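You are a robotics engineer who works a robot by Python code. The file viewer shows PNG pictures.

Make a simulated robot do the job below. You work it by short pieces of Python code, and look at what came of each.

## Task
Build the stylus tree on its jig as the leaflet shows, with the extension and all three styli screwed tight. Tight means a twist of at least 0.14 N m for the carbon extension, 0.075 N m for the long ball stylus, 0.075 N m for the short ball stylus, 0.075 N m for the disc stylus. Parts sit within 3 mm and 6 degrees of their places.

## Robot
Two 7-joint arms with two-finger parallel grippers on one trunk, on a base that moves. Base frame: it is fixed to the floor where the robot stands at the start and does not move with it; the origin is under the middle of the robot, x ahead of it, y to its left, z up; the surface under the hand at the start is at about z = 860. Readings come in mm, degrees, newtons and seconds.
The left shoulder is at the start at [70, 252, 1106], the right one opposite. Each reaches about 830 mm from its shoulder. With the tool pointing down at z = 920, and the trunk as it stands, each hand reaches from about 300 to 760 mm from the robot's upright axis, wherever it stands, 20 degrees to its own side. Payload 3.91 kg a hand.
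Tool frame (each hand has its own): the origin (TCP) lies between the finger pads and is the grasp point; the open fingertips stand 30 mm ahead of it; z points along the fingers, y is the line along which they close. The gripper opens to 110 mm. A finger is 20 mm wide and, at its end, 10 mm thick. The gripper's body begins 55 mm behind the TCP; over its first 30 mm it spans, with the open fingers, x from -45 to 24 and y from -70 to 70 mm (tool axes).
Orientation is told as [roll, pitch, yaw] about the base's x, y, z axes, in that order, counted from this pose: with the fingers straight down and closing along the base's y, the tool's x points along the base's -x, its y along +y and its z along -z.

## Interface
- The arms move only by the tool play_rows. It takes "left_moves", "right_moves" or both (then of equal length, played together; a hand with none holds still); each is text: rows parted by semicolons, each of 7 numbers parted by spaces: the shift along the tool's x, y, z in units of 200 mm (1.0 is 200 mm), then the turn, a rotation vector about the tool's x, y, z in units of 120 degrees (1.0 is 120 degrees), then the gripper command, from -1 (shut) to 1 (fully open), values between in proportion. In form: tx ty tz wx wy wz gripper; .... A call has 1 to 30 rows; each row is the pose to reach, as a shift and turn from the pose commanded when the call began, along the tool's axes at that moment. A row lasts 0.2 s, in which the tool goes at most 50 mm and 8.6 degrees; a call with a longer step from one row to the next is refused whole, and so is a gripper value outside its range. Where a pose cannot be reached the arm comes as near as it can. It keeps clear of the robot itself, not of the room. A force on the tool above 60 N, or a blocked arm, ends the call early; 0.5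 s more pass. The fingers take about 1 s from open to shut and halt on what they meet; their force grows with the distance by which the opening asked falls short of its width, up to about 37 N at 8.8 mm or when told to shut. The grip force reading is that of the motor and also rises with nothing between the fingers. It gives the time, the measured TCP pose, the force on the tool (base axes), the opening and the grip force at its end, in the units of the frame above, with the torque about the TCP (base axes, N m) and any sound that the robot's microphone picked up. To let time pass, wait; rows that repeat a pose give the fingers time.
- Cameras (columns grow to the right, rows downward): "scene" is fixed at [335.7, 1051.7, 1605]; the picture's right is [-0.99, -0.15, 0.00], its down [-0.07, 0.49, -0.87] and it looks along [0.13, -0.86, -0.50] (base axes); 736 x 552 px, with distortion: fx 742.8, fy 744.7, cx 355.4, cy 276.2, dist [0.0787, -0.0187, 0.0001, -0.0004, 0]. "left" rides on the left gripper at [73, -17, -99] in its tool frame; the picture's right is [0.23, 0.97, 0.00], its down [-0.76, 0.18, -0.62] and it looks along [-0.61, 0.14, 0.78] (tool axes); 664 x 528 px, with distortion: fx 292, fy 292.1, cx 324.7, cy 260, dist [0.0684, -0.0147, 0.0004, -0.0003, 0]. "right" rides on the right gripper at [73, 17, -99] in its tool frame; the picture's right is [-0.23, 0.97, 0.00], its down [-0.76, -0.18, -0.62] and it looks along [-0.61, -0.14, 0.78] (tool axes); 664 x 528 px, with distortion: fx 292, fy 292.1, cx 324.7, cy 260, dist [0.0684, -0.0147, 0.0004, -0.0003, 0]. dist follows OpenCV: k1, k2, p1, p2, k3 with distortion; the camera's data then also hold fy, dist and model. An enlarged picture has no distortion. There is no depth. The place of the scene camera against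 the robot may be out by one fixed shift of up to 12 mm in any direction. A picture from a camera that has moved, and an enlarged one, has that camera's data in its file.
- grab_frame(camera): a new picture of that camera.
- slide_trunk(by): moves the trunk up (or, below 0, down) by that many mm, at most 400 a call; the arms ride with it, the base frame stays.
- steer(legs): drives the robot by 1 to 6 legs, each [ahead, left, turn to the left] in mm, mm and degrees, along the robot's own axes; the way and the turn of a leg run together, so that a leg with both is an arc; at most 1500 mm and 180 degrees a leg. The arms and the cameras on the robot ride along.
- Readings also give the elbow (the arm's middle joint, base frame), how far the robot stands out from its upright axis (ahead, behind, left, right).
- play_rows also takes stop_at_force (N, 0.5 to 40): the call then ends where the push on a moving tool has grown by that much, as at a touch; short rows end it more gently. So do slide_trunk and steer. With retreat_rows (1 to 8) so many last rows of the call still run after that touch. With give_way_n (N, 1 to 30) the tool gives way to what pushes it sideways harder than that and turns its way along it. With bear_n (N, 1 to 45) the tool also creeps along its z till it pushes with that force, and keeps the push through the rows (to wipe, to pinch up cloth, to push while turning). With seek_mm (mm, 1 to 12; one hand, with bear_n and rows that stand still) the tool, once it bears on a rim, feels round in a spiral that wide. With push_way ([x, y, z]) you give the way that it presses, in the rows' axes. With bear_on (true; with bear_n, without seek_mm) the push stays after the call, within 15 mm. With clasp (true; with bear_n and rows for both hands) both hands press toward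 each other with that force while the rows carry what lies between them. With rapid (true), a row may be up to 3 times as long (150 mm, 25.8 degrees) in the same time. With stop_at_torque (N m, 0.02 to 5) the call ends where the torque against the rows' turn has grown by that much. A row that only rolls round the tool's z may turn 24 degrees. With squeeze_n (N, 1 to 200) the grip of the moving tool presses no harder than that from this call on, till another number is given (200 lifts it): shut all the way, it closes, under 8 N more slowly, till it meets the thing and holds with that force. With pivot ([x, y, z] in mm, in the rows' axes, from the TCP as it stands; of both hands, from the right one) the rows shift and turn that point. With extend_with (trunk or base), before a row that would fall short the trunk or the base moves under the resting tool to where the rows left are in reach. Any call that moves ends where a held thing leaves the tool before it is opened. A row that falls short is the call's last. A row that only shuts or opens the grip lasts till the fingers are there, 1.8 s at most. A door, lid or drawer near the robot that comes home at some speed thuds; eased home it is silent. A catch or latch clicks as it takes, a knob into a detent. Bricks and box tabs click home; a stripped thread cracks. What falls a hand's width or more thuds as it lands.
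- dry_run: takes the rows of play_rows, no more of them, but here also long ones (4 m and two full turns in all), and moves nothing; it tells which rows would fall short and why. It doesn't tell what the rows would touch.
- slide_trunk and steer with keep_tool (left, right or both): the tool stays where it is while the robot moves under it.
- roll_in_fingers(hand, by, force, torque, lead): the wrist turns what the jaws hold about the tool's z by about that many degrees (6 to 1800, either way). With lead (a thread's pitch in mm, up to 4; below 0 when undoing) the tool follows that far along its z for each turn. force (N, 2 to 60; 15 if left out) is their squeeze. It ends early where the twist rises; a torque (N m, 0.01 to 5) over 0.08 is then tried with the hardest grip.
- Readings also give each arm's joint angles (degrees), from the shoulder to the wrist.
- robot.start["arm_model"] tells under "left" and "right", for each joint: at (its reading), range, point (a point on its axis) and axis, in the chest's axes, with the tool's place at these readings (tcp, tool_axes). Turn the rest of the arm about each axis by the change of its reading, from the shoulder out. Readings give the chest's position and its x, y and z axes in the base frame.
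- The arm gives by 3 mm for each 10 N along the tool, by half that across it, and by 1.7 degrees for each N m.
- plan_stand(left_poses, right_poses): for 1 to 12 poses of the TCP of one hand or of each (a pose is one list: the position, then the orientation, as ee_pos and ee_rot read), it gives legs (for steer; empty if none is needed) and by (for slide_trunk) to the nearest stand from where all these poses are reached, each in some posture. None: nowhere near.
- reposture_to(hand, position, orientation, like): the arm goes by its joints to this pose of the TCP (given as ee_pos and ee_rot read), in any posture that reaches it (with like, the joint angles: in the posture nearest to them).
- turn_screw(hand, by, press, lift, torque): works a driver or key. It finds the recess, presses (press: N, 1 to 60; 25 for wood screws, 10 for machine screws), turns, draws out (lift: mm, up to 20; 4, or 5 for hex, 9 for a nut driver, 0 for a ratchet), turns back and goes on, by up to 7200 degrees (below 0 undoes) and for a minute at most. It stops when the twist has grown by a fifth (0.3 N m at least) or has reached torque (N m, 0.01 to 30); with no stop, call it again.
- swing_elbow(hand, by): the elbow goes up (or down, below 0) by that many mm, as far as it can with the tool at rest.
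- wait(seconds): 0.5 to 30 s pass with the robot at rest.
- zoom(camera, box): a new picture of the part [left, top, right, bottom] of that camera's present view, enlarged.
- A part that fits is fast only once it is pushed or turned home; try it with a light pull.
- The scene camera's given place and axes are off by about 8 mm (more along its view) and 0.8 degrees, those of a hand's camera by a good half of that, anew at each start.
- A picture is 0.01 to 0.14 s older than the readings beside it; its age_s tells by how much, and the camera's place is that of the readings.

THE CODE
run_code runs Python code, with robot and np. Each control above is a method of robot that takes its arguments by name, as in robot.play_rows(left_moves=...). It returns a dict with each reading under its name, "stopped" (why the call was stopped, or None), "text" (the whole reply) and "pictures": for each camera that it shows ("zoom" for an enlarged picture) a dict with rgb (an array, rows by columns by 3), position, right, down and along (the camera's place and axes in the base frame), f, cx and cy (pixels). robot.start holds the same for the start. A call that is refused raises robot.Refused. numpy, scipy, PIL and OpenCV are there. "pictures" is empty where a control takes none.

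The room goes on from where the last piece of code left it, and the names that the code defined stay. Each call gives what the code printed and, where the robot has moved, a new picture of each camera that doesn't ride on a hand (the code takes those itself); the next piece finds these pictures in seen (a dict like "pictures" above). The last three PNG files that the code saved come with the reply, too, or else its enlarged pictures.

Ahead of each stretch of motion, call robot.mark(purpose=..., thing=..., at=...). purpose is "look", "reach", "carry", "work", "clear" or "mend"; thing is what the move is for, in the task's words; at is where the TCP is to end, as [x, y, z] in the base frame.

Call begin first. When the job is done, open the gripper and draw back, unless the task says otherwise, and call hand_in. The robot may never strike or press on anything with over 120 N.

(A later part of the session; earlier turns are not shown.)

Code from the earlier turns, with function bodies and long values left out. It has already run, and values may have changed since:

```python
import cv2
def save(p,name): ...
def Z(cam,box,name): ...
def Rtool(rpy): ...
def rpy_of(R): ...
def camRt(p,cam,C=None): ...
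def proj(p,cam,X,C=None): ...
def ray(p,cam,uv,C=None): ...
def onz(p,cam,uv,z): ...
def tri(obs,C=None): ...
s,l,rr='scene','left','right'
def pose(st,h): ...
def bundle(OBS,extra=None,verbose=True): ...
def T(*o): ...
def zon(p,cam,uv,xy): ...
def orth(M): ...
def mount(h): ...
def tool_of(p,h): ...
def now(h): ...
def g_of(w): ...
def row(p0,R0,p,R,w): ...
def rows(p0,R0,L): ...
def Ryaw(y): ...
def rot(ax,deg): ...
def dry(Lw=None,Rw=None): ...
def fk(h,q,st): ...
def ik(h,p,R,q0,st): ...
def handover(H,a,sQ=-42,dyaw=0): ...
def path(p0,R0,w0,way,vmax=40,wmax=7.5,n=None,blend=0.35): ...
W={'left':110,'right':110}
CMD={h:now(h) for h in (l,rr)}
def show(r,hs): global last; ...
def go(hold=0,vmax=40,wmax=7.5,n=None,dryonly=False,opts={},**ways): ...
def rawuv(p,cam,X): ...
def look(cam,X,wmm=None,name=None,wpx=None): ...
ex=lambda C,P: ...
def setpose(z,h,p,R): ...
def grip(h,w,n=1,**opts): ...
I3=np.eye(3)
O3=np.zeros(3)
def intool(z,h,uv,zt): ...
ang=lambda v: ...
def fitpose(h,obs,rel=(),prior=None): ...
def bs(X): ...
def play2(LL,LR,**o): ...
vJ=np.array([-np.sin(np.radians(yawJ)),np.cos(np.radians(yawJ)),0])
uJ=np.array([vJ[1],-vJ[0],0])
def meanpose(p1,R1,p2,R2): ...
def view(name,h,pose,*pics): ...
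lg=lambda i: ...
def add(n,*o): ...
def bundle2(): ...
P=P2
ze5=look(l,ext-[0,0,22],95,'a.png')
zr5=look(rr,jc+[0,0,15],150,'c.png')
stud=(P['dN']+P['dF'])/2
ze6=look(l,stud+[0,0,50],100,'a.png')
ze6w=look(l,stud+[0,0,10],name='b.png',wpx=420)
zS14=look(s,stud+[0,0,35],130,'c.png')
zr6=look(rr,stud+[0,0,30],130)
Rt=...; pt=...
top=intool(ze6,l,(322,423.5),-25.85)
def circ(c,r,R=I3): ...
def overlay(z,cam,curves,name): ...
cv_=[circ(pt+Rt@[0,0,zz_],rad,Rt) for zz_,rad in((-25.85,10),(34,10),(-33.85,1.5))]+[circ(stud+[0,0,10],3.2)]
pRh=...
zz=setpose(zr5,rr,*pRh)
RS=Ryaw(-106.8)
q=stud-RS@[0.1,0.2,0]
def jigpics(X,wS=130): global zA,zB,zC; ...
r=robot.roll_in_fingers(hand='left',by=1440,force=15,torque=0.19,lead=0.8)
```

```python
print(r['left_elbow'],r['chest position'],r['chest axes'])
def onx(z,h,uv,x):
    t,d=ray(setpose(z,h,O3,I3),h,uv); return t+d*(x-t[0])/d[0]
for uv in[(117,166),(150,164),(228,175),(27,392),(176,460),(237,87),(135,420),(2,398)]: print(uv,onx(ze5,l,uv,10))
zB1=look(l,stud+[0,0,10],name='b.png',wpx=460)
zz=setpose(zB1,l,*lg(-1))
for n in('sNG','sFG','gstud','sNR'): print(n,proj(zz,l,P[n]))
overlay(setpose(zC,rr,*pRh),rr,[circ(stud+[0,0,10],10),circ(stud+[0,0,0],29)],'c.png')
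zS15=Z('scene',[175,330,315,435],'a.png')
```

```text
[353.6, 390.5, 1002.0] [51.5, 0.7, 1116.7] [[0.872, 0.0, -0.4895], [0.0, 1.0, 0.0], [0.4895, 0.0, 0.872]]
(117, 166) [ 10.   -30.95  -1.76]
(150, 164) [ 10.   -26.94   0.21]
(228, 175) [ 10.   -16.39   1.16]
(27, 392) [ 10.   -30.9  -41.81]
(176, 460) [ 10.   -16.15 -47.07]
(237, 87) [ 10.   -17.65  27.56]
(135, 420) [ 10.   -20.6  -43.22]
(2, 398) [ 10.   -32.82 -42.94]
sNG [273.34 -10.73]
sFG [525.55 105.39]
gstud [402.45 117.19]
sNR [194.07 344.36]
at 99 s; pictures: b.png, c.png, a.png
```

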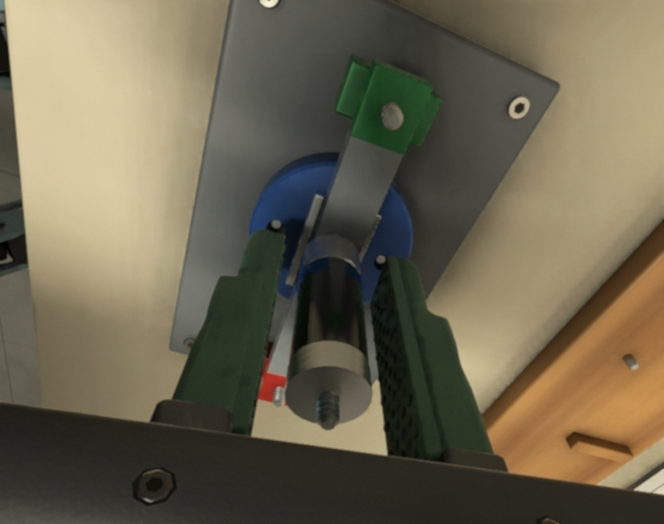

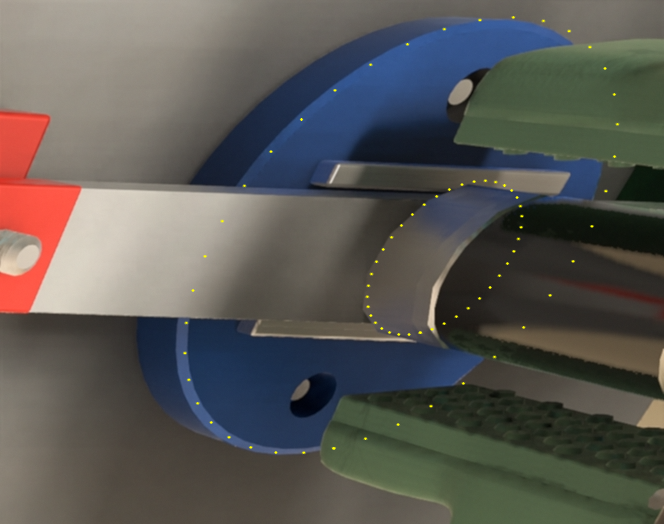

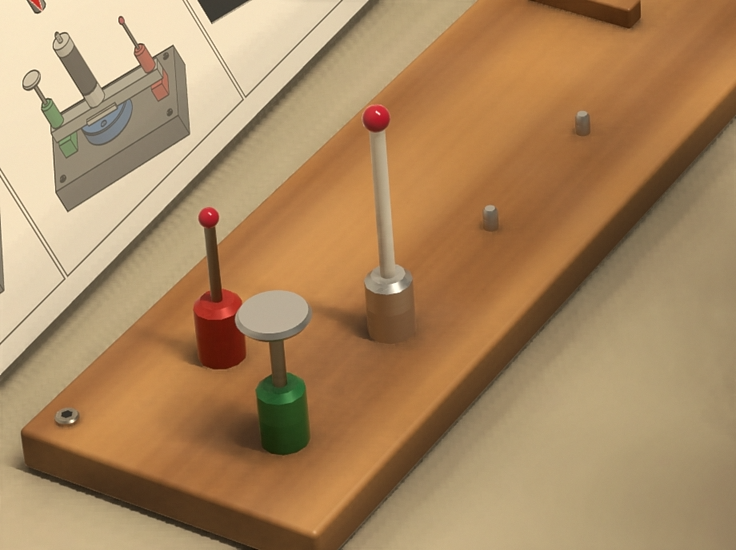

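```python
pt,Rt=fitpose(l,[(zA,P['pinN'],(238,112)),(zA,P['pinF'],(414,171)),(zB1,P['sFG'],(518.5,107.5))],prior=lg(-1))
zz=setpose(zB1,l,pt,Rt); gs=onz(zz,l,(391,119),P['gstud'][2]); print('green stud now',gs,(gs-stud)@vJ,(gs-stud)@uJ)
CMD[l]=(pt,Rt); W[l]=31
ds=P['dsty']
robot.mark(purpose='reach',thing='disc stylus',at=[float(ds[0]),float(ds[1]),908.8])
r=go(left=[(np.r_[stud[:2],1003],Ryaw(-99),32),(np.r_[stud[:2]+[25,12],1018],Ryaw(-100),32),(np.r_[ds[:2],1005],RS,34),(np.r_[ds[:2],955],RS,34)],vmax=32)
zd1=look(l,ds-[0,0,15],110,'a.png'); zd1w=look(l,ds,name='b.png',wpx=664); zS16=look(s,ds,150,'c.png')
zz=setpose(zd1,l,*lg(-1))
for n in('dsty','short','long','tG'): print(n,proj(zz,l,P[n]),proj(setpose(zd1w,l,*lg(-1)),l,P[n]))
print(r['left_elbow'])
```

```text
pose offset [ 1.52  0.96  0.43  0.02 -0.03 -0.06] res [-0.22 -0.2  -0.1  -0.3   0.54  0.58]
green stud now [466.83 171.06 910.75] 48.28550492493166 -0.7468488693493797
left t 101.6 cam-pose [650.16 222.59 954.96] [  -0.1    -0.07 -106.5 ] read [649.3, 222.7, 955.5] [-0.2, -0.2, -106.5] F [-0.2, -0.6, -0.8] M [0.02, 0.02, 0.02] w 34.0 gf 0.1 q [119.7, 26.2, -83.3, 61.0, 87.2, -96.3, -71.8]
  > left joints allow a turn about the tool's z of: [100.0, -240.0]
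dsty [335.6  304.74] [326.6  209.35]
short [522.48 479.15] [386.02 264.8 ]
long [262.25 687.23] [303.28 330.95]
tG [679.13 158.75] [435.82 162.93]
[382.9, 370.8, 1111.2]
at 102 s; pictures: scene, a.png, b.png, c.png
```

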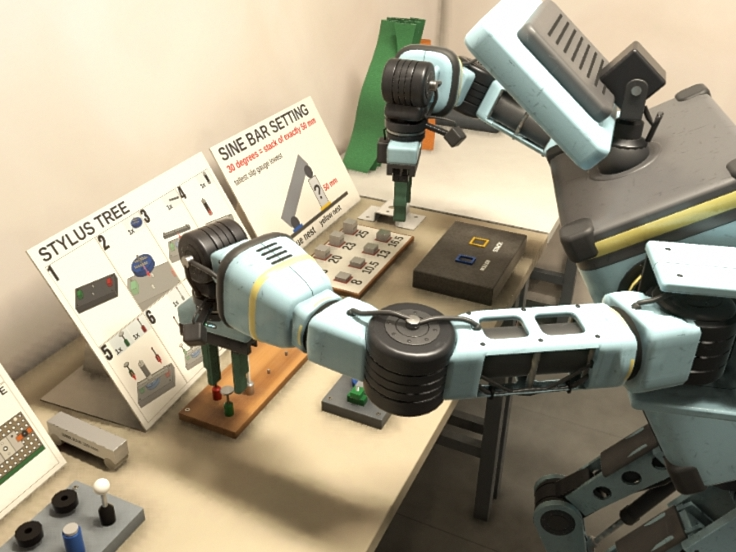

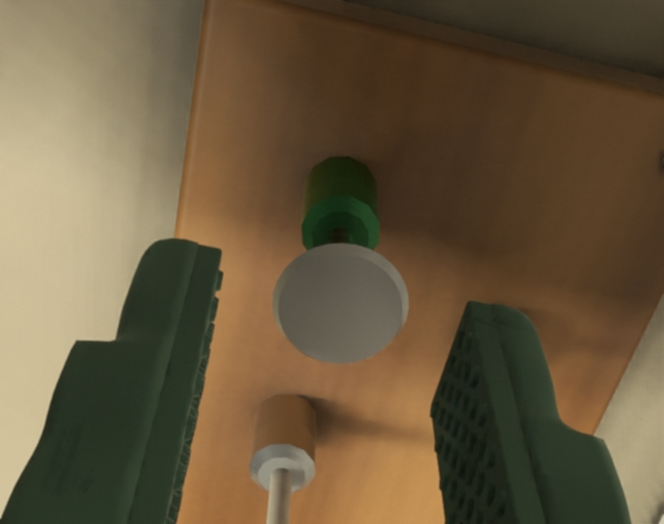

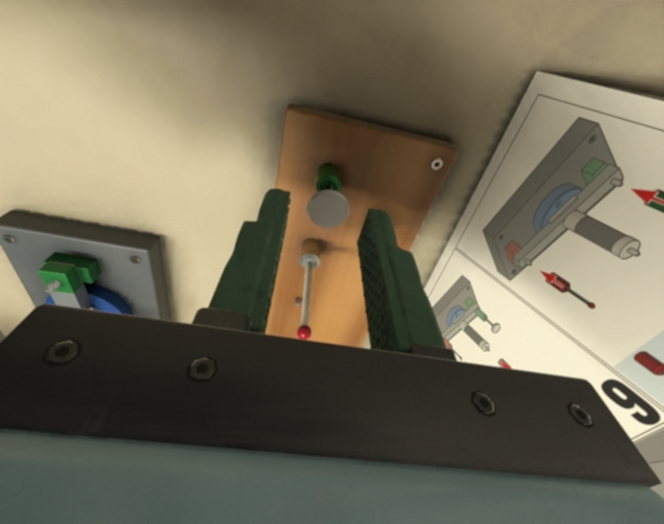

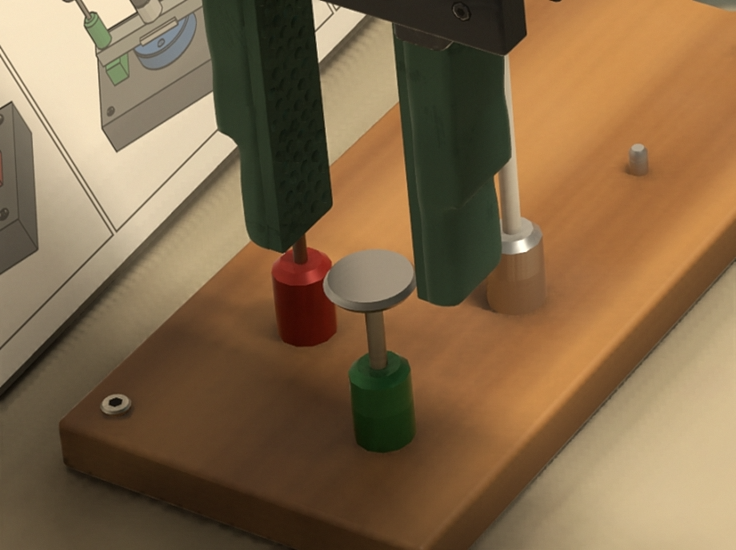

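```python
zt1=look(l,P['tG'],50,'a.png'); zt2=look(l,P['long'],50,'b.png')
pt,Rt=fitpose(l,[(zd1w,P['tG'],(437.5,163.5)),(zd1w,P['long'],(304,332)),(zd1,P['dsty'],(341,304.5))],prior=lg(-1))
zz=setpose(zd1,l,pt,Rt)
X,res=T((zz,l,(340,307.5)),(zS16,s,(370,277))); print('disc top',X,res,Rt.T@(X-pt))
X2,res=T((zz,l,(341,303.5)),(zS16,s,(370,281.5))); print('disc rim',X2,res,Rt.T@(X2-pt))
b=onz(zz,l,(341.5,230),891.3); print('body shoulder',b)
CMD[l]=(pt,Rt); RS=Ryaw(-106.5); tg=(X+X2)/2
r=go(left=[(np.r_[tg[:2],945],RS,34),(np.r_[tg[:2],908.8],RS,30)],vmax=14)
r=grip(l,0,squeeze_n=15)
zd2=look(l,ds-[0,0,15],80,'a.png'); zS17=look(s,ds-[0,0,15],110,'b.png')
print(proj(setpose(zd2,l,O3,I3),l,np.array([0,0,908.8-X2[2]])))
```

```text
pose offset [-0.77 -0.32 -0.69  0.04  0.02  0.06] res [ 0.19 -0.82  0.78 -0.56 -0.47  0.57]
disc top [650.16 222.6  919.2 ] [2.3, 1.6] [ 0.67  1.19 35.34]
disc rim [650.3  222.51 917.84] [2.2, 1.5] [ 0.62  1.35 36.7 ]
body shoulder [650.09 221.97 891.3 ]
left t 103.0 cam-pose [650.94 223.82 909.61] [   0.35    0.08 -106.45] read [651.0, 224.3, 909.1] [0.4, 0.2, -106.4] F [-0.5, -0.2, 0.2] M [0.0, -0.03, 0.02] w 30.9 gf 0.1 q [115.4, 26.5, -83.6, 61.5, 84.6, -92.1, -71.7]
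  > left joints allow a turn about the tool's z of: [100.0, -240.0]
left t 103.9 cam-pose [650.87 223.92 909.5 ] [   0.37    0.09 -106.46] read [650.9, 224.4, 909.0] [0.4, 0.2, -106.4] F [0.2, 0.5, -0.4] M [-0.02, 0.0, -0.01] w 19.4 gf 12.5 q [115.4, 26.6, -83.6, 61.6, 84.6, -92.1, -71.7]
  > left joints allow a turn about the tool's z of: [100.0, -240.0]
[339.87 333.84]
at 104 s; pictures: scene, a.png, b.png
```

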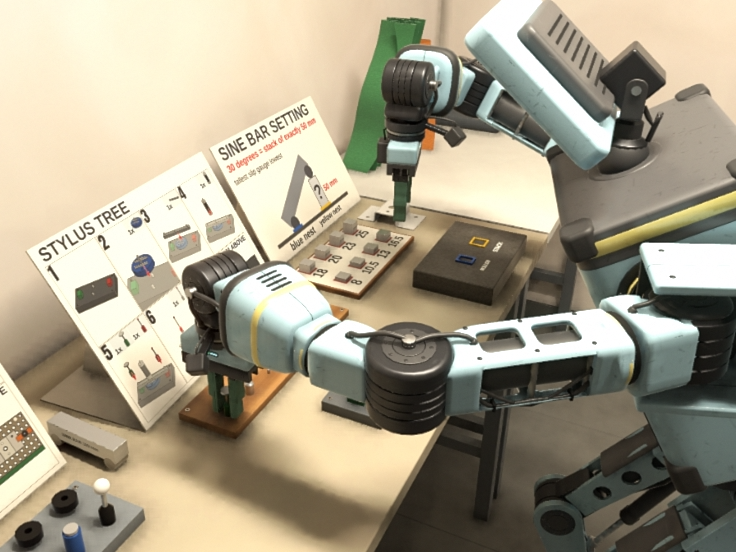

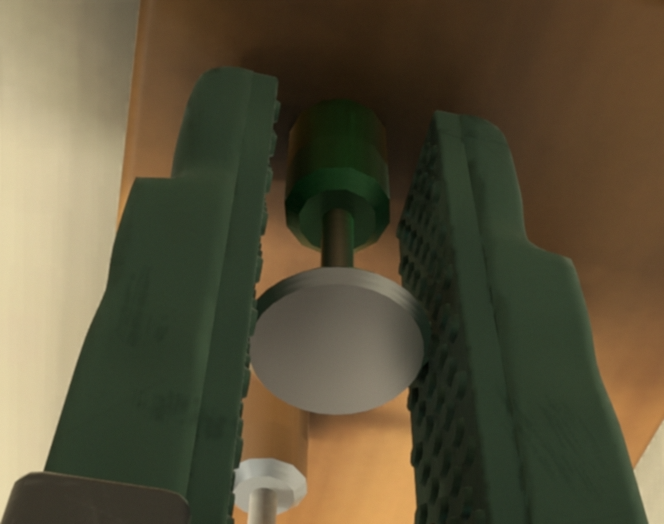

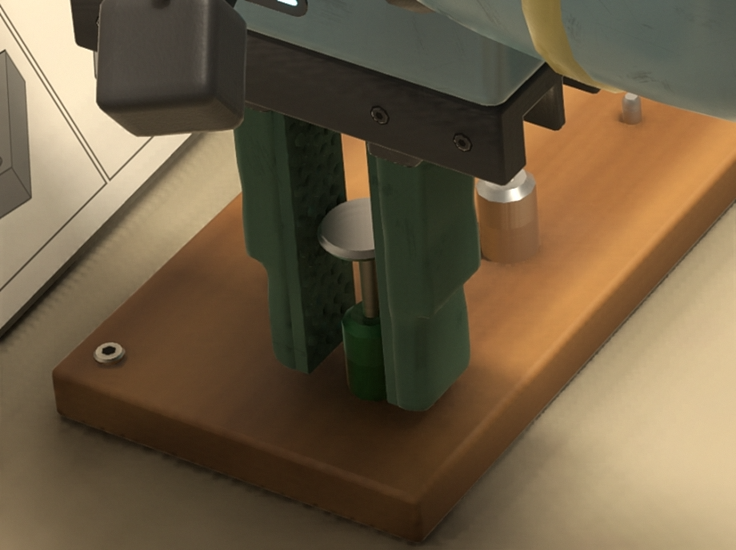

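```python
CMD[l]=lg(-1); p,R=CMD[l]
robot.mark(purpose='carry',thing='disc stylus onto the green stud',at=[float(gs[0]),float(gs[1]),939.])
r=go(left=[(p+[0,0,14],R,0),(p+[0,0,50],R,0),(np.r_[gs[:2],965],RS,0),(np.r_[gs[:2],949.5],RS,0)],vmax=22)
zd3=look(l,gs+[0,0,25],80,'a.png'); zd3w=look(l,gs,name='b.png',wpx=420)
zS18=look(s,gs+[0,0,15],130); zr7=look(rr,gs+[0,0,5],130)
save(np.vstack([cv2.resize(zS18['rgb'],(664,498)),zr7['rgb']]),'c.png')
zz=setpose(zd3w,l,*lg(-1))
for n in('sNG','sFG','dN','dF'): print(n,proj(zz,l,P[n]))
```

```text
left t 107.1 cam-pose [465.45 170.62 950.88] [  -0.24   -0.28 -106.4 ] read [466.7, 170.6, 951.9] [-0.2, -0.2, -106.4] F [-0.6, 0.4, -0.2] M [0.0, 0.02, 0.02] w 19.4 gf 12.0 q [116.9, 41.3, -81.1, 112.2, 91.5, -97.4, -35.6]
  > left joints allow a turn about the tool's z of: [130.0, -200.0]
sNG [226.57 164.98]
sFG [448.42 215.26]
dN [257.34 330.45]
dF [353.02 347.53]
at 107 s; pictures: scene, a.png, b.png, c.png
```

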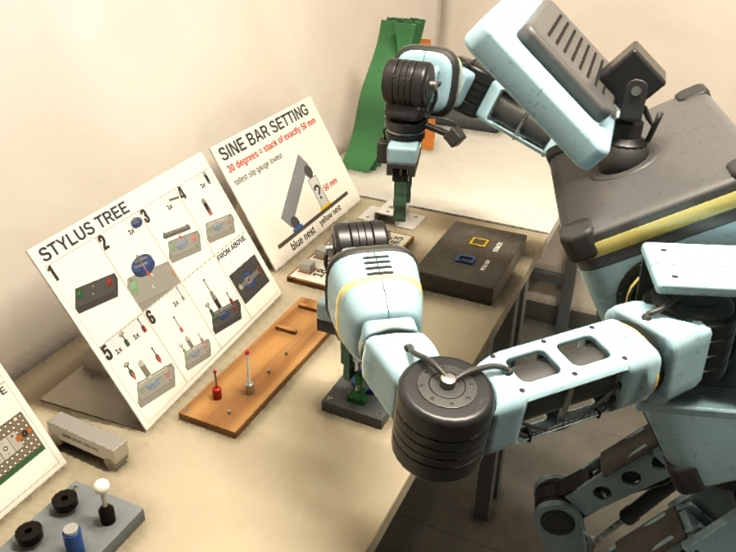

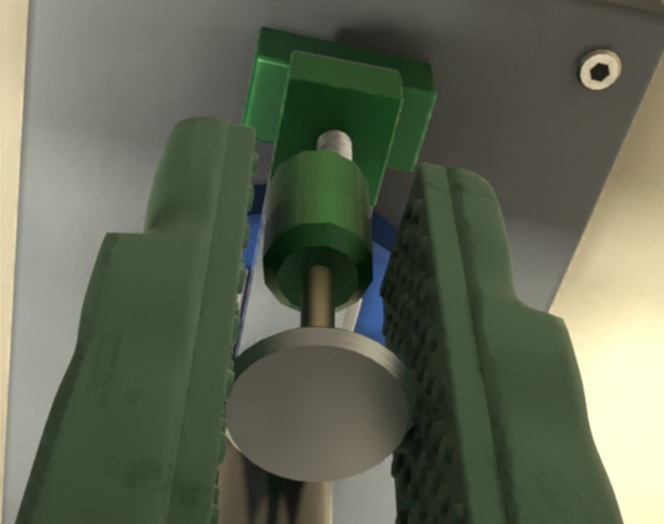

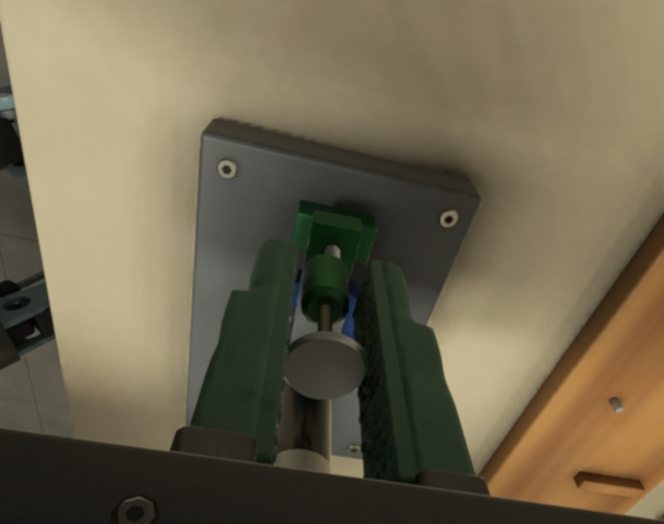

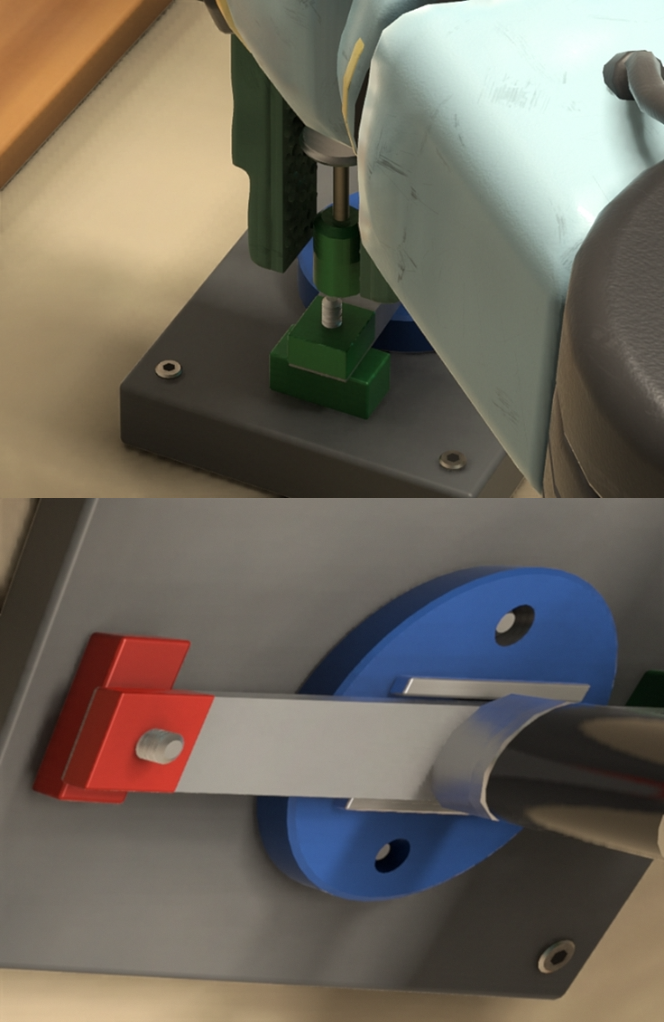

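```python
pt,Rt=fitpose(l,[(zd3,P['sFG'],(600,71.5)),(zd3w,P['sNG'],(227,169.5)),(zd3w,P['sFG'],(449,219)),(zd3w,P['spare'],(620,409))],prior=lg(-1)); print(pt,rpy_of(Rt))
# stylus axis in tool: nominal
def sty_curves(pt,Rt,xb,xt,zb,prof):
    L=prof[-1][0]
    return [circ(pt+Rt@np.r_[np.array(xb)+(np.array(xt)-xb)*h/L,zb-h],rad,Rt) for h,rad in prof]
profD=[(0,6.7),(16.5,6.7),(44.3,9.2)]
cv_=sty_curves(pt,Rt,[-0.5,-0.3],[-0.5,0],34.2,profD)+[circ(np.r_[gs[:2],902.7],2.4)]
overlay(setpose(zd3,l,pt,Rt),l,cv_,'a.png'); overlay(zS18,s,cv_,'b.png')
overlay(setpose(zd2,l,O3,I3),l,sty_curves(O3,I3,[-0.5,-0.3],[-0.5,0],34.2,profD),'c.png')
print(pt+Rt@[-0.5,-0.3,34.2]-gs)
```

```text
pose offset [-0.1   1.11 -0.93  0.01  0.   -0.09] res [ 0.32 -0.18 -0.02 -0.18 -0.08  0.1  -0.59  0.31]
[465.97 171.72 950.46] [  -0.23   -0.23 -106.49]
[-1.46  0.17  5.52]
at 107 s; pictures: a.png, b.png, c.png
```

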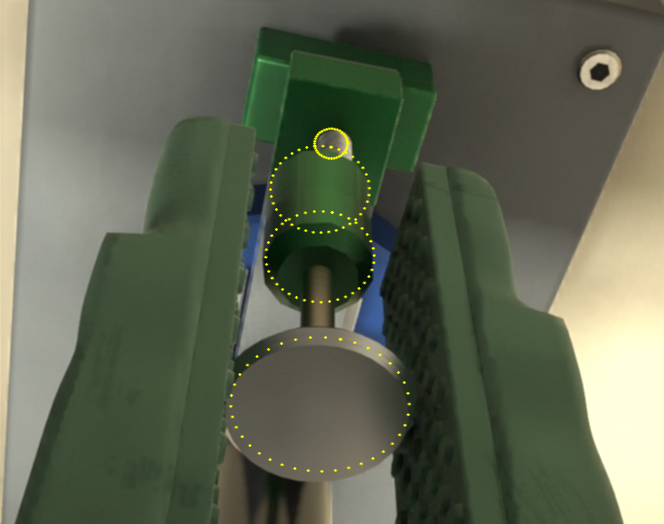

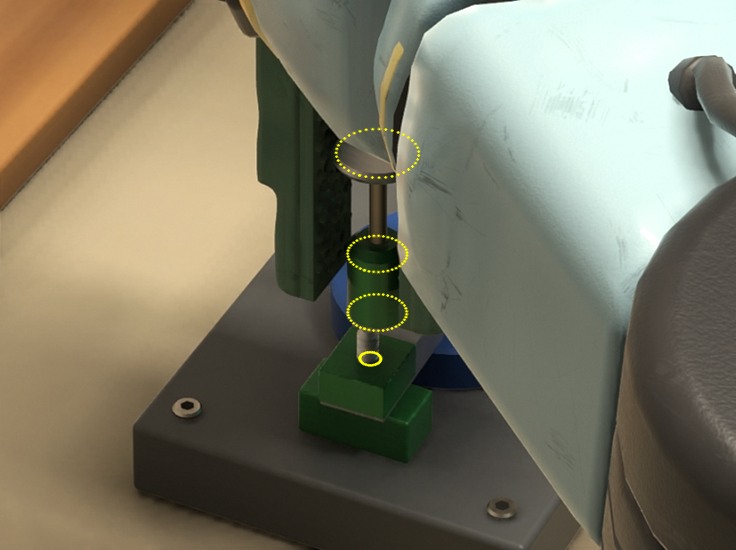

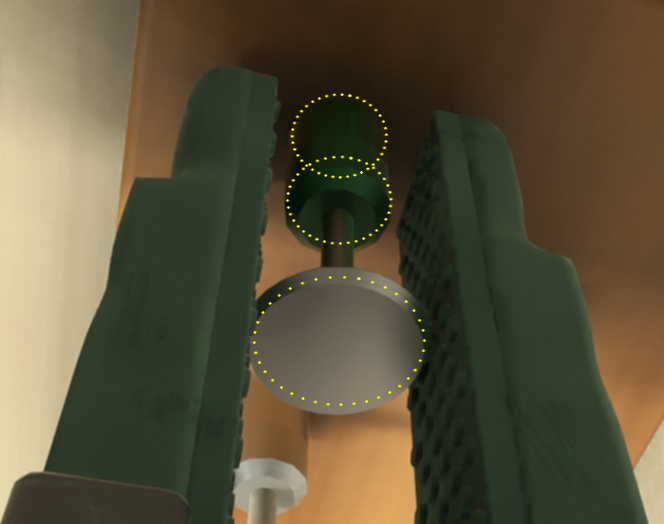

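```python
gs=gs+0.5*uJ
CMD[l]=(pt,Rt); q=gs-RS@[-1.0,-0.45,0]
r=go(left=[(np.r_[q[:2],947.5],RS,0),(np.r_[q[:2],938],RS,0)],vmax=1.2,opts=dict(stop_at_force=4))
jigpics(np.r_[gs[:2],902.7]); zA=look(l,gs+[0,0,20],80,'a.png')
print(proj(setpose(zA,l,*lg(-1)),l,P['sFG']))
```

```text
STOPPED: stopped in row 9 (left hand): the force on the tool changed by as much as was asked; the commanded pose now lies on the row's line, as far along as the tool got
left t 109.4 cam-pose [468.66 171.01 944.82] [  -0.17    0.34 -106.48] read [469.2, 170.5, 945.1] [0.1, 0.4, -106.5] F [-0.1, -0.2, 0.2] M [0.02, -0.01, -0.02] w 19.4 gf 12.6 q [116.4, 40.9, -81.6, 111.9, 90.3, -97.3, -35.7]
  > left joints allow a turn about the tool's z of: [130.0, -200.0]
  > stopped in row 9 (left hand): the force on the tool changed by as much as was asked; the commanded pose now lies on the row's line, as far along as the tool got
[606.67  73.81]
at 109 s; pictures: scene, b.png, c.png, a.png
```

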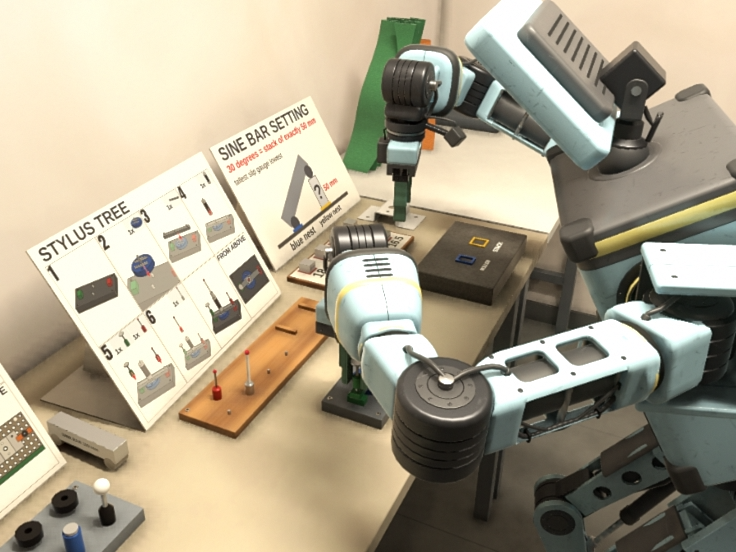

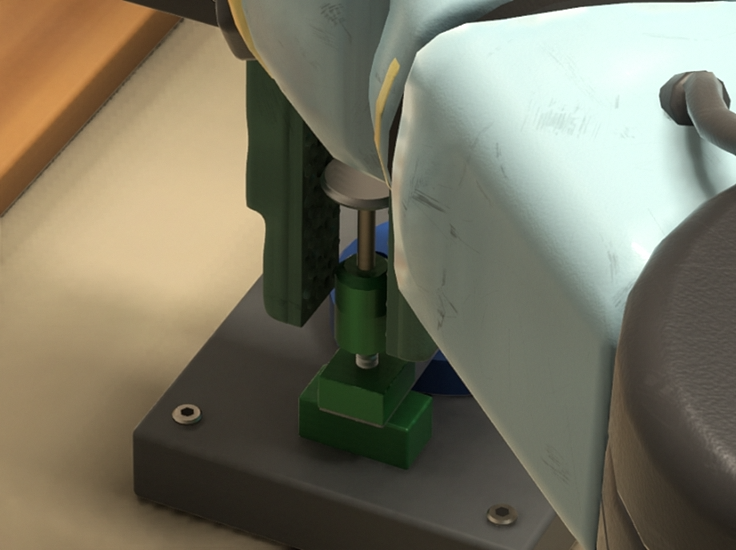

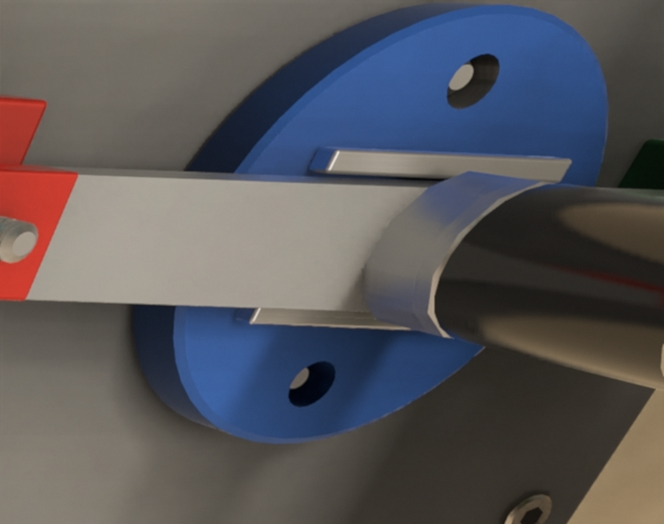

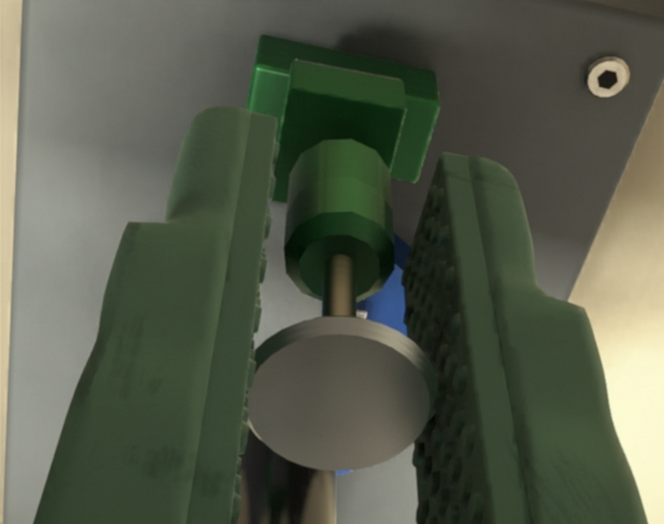

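```python
zw=look(l,gs,name='c.png',wpx=420)
pt,Rt=fitpose(l,[(zA,P['sFG'],(607.5,79))],prior=lg(-1)); print(pt,rpy_of(Rt))
profD=[(0,6.8),(17.5,6.9),(44.5,9.3)]
cv_=sty_curves(pt,Rt,[-1.1,-0.5],[-1.2,-0.2],34.2,profD)+[circ(np.r_[gs[:2],902.7],2.4)]
zS19=look(s,gs+[0,0,5],name='b.png',wpx=60)
overlay(setpose(zA,l,pt,Rt),l,cv_,'a.png'); overlay(zS19,s,cv_,'b.png')
print(pt+Rt@[-1.1,-0.5,34.2]-gs)
```

```text
pose offset [-0.12  0.69 -0.35  0.    0.    0.  ] res [-0.01 -0.05]
[468.81 171.45 944.61] [  -0.04    0.37 -106.49]
[ 0.75 -0.16 -0.34]
at 109 s; pictures: c.png, a.png, b.png
```

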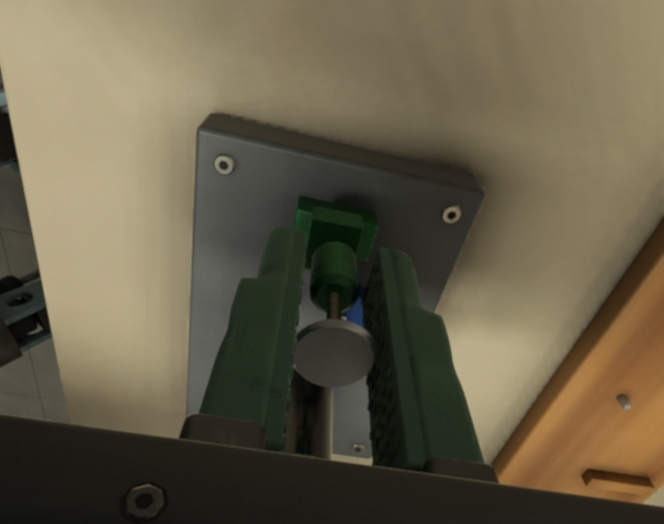

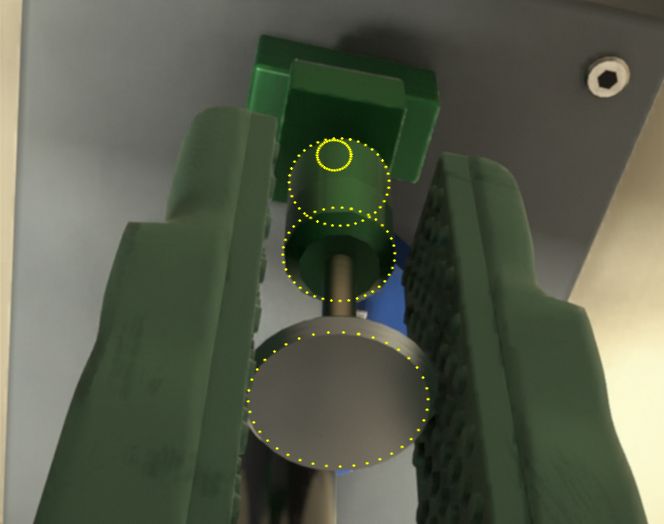

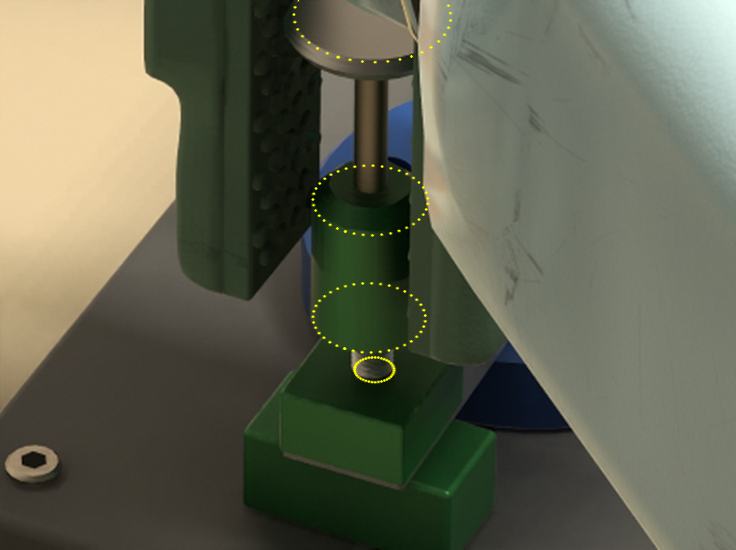

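```python
CMD[l]=(pt,Rt); q=pt+[-0.8,0.15,0]
r=go(left=[(q+[0,0,0.4],Rt,0),(np.r_[q[:2],938],Rt,0)],vmax=0.8,opts=dict(stop_at_force=5))
zA=look(l,gs+[0,0,20],80,'a.png'); zS19=look(s,gs+[0,0,5],name='b.png',wpx=60)
print(proj(setpose(zA,l,*lg(-1)),l,P['sFG']))
```

```text
STOPPED: stopped in row 12 (left hand): the force on the tool changed by as much as was asked; the commanded pose now lies on the row's line, as far along as the tool got
left t 112.7 cam-pose [468.12 171.24 939.11] [   0.01    0.47 -106.57] read [468.1, 171.1, 940.2] [0.1, 0.4, -106.5] F [-0.6, -0.3, 0.4] M [0.0, -0.03, -0.01] w 19.4 gf 12.2 q [115.9, 41.1, -81.7, 112.1, 89.7, -96.9, -35.7]
  > left joints allow a turn about the tool's z of: [130.0, -200.0]
  > stopped in row 12 (left hand): the force on the tool changed by as much as was asked; the commanded pose now lies on the row's line, as far along as the tool got
[604.83  70.2 ]
at 113 s; pictures: scene, a.png, b.png
```

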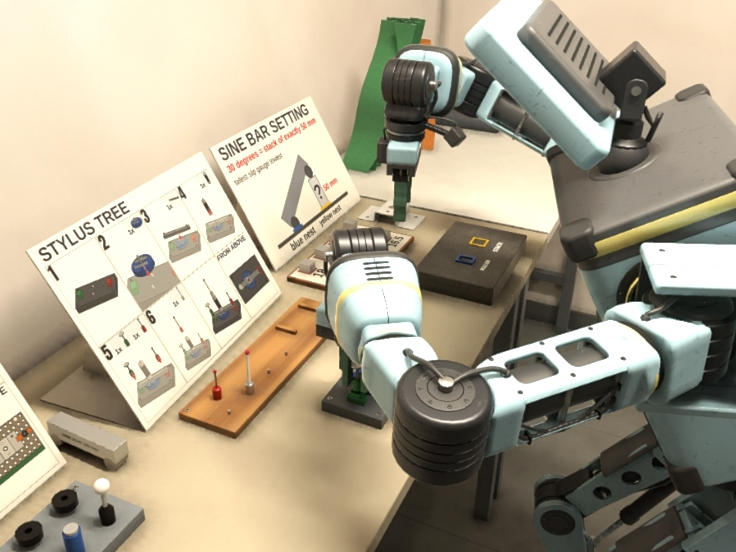

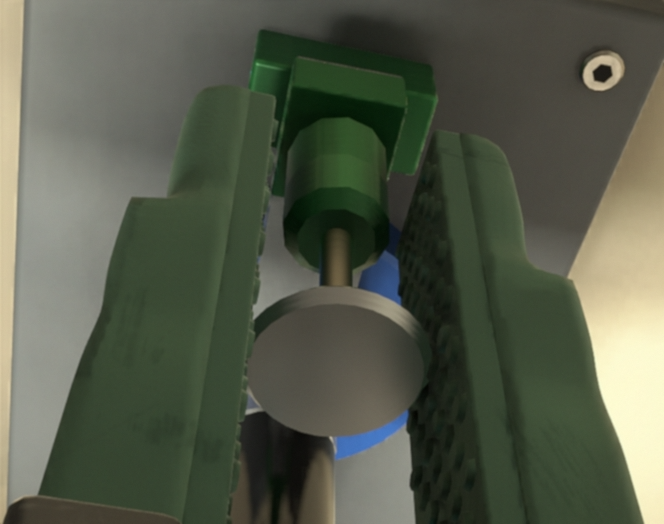

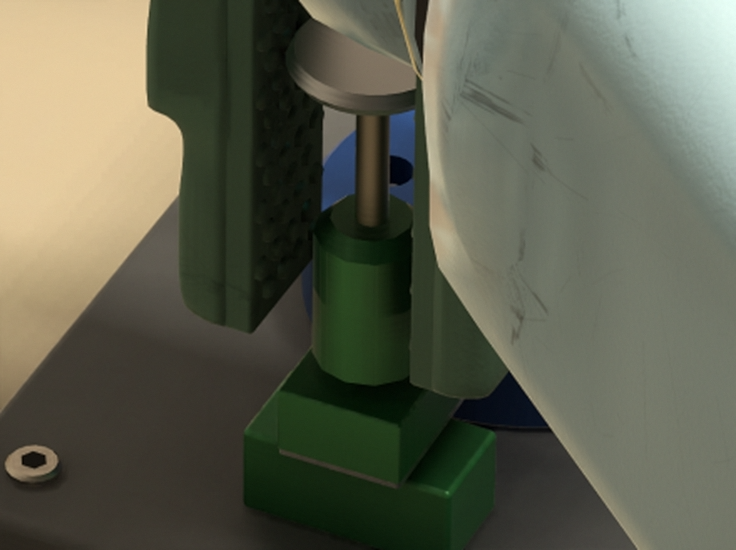

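```python
c=intool(zA,l,(336.5,370),-10.3); print('disc centre in tool',c)
robot.mark(purpose='work',thing='disc stylus, screwed tight',at=[float(gs[0]),float(gs[1]),937.])
p,R=CMD[l]=lg(-1)
R2=rot([0,1,0],-0.2)@R; q=p+R@[c[0],c[1],0]
r=robot.play_rows(left_moves=rows(p,R,[(p,R,28),(q,R2,28)])); W[l]=28; show(r,[l])
zA=look(l,gs+[0,0,20],80,'a.png'); zS19=look(s,gs+[0,0,5],name='b.png',wpx=60)
overlay(setpose(zA,l,O3,I3),l,sty_curves(O3,I3,[0,0],[0,0],34.2,profD),'a.png')
```

```text
disc centre in tool [ -0.93   0.01 -10.3 ]
left t 113.7 cam-pose [467.44 170.08 939.97] [  -0.06    0.41 -106.6 ] read [469.5, 169.3, 940.9] [0.1, 0.4, -106.5] F [-0.3, 0.0, -0.4] M [-0.01, 0.01, 0.01] w 27.5 gf 0.0 q [115.9, 40.9, -81.7, 112.0, 89.7, -96.9, -35.5]
  > left joints allow a turn about the tool's z of: [130.0, -200.0]
at 114 s; pictures: scene, b.png, a.png
```

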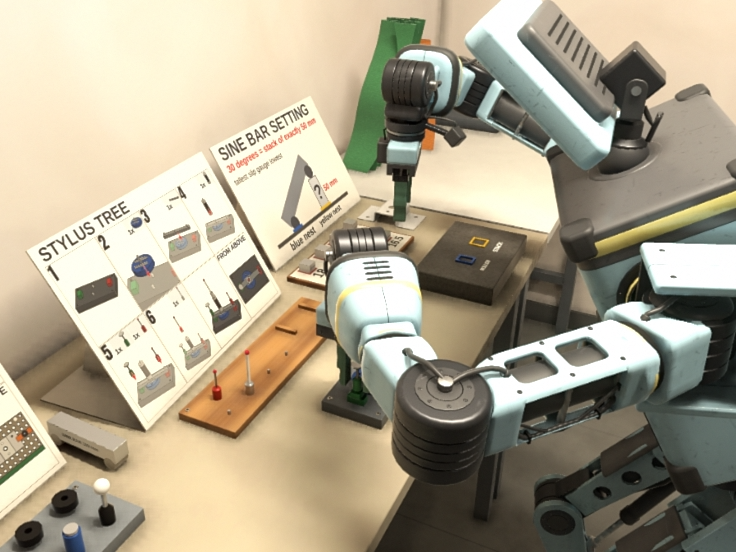

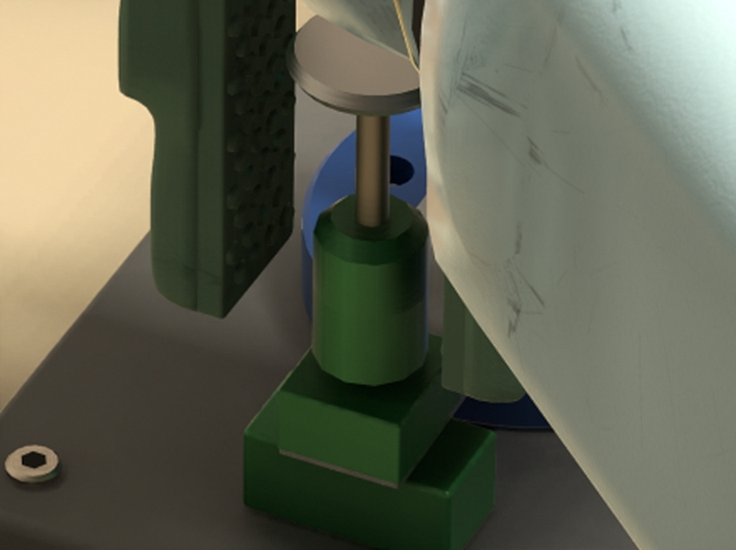

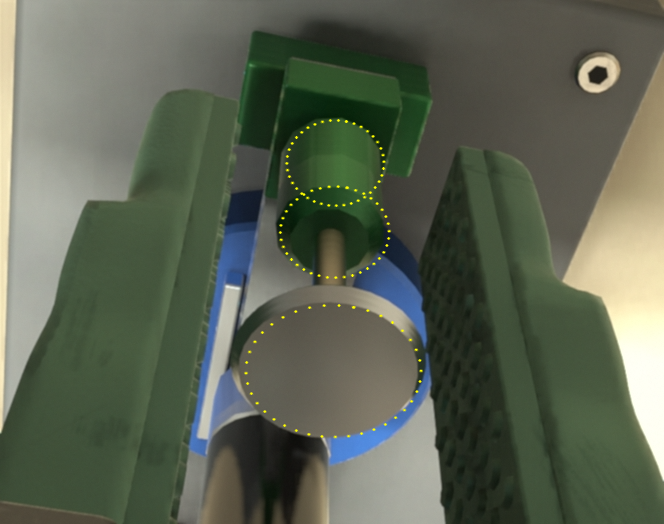

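```python
r=robot.roll_in_fingers(hand='left',by=600,force=12,torque=0.105,lead=0.8)
show(r,[l]); print(r['left_elbow'])
zA=look(l,gs+[0,0,20],80,'a.png'); zS19=look(s,gs+[0,0,5],name='b.png',wpx=60)
overlay(setpose(zA,l,O3,I3),l,sty_curves(O3,I3,[0,0],[0,0],34.2,profD),'a.png')
```

```text
left t 138.8 cam-pose [468.19 170.11 939.52] [  -0.09    0.59 -166.94] read [467.7, 170.5, 938.8] [0.0, 0.6, -166.9] F [0.1, 0.9, -0.4] M [0.02, 0.03, -0.02] w 31.7 gf 0.0 q [98.8, 36.7, -60.6, 112.7, 80.0, -111.4, -97.2]
  > fingers rolled: 600.0
  > strokes: 5
[339.1, 429.6, 1020.8]
at 139 s; pictures: scene, b.png, a.png
```

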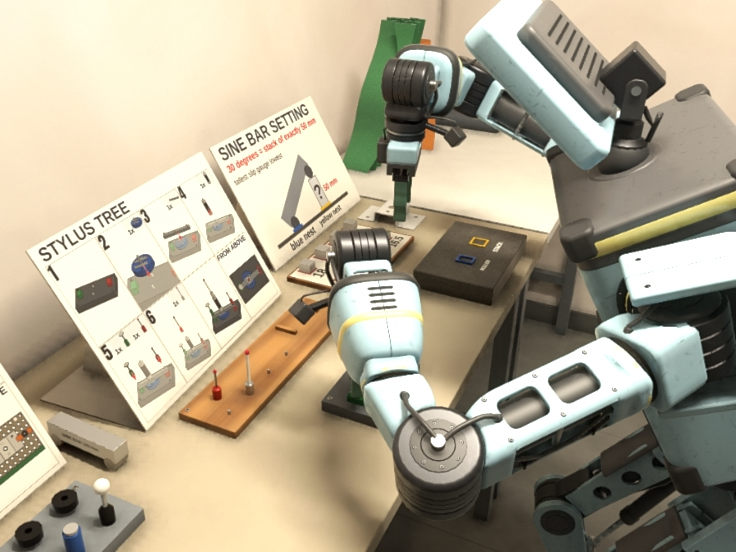

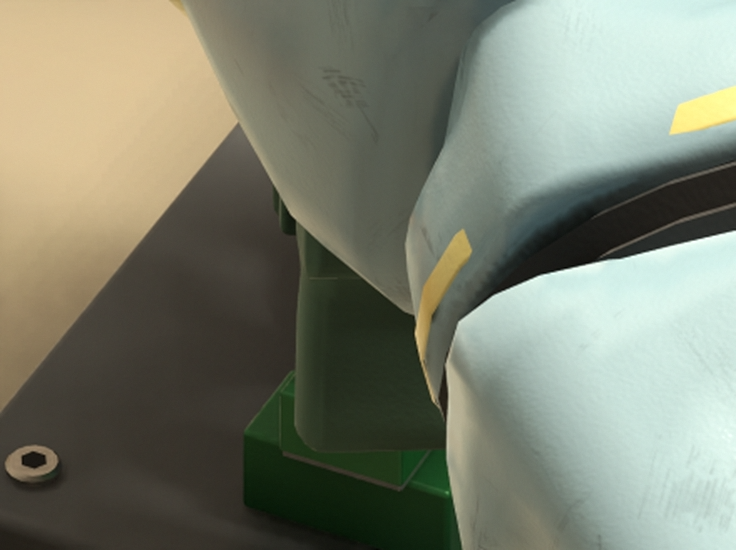

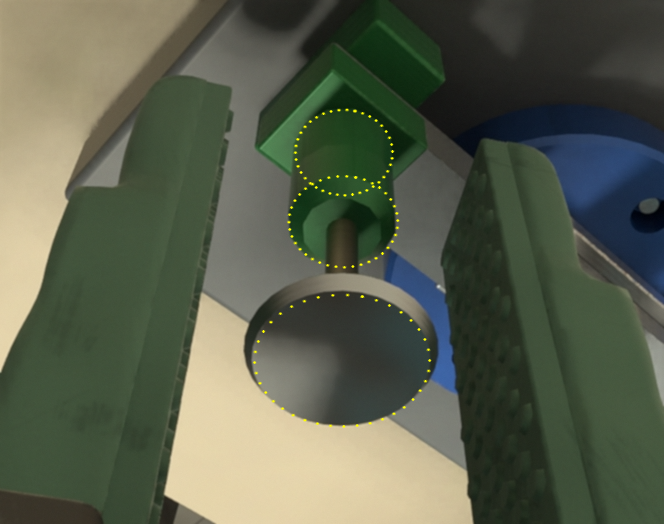

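```python
r=robot.roll_in_fingers(hand='left',by=960,force=12,torque=0.105,lead=0.8)
show(r,[l]); print(r['left_elbow'])
zA=look(l,gs+[0,0,20],80,'a.png'); zw=look(l,gs,name='b.png',wpx=560)
overlay(setpose(zA,l,O3,I3),l,sty_curves(O3,I3,[0,0],[0,0],34.2,profD),'a.png')
zz=setpose(zw,l,*lg(-1))
for n in('sNG','sFG','pinN','pinF'): print(n,proj(zz,l,P[n]))
zS15=Z('scene',[175,330,315,435],'c.png')
```

```text
STOPPED: the twist at the wrist rose to the torque asked for
left t 168.8 cam-pose [467.8  170.96 938.49] [  0.39   0.02 -44.52] read [468.6, 170.3, 939.9] [0.3, 0.0, -44.5] F [-0.4, -0.2, 0.1] M [0.0, 0.02, -0.02] w 31.6 gf 0.0 q [94.9, 34.4, -55.3, 112.2, 77.4, -115.7, 24.2]
  > fingers rolled: 475.0
  > strokes: 5
  > stopped: the twist at the wrist rose to the torque asked for
[342.9, 418.7, 1002.0]
sNG [334.   123.17]
sFG [374.87 286.62]
pinN [210.94 217.53]
pinF [249.26 290.09]
at 169 s; pictures: scene, b.png, a.png, c.png
```

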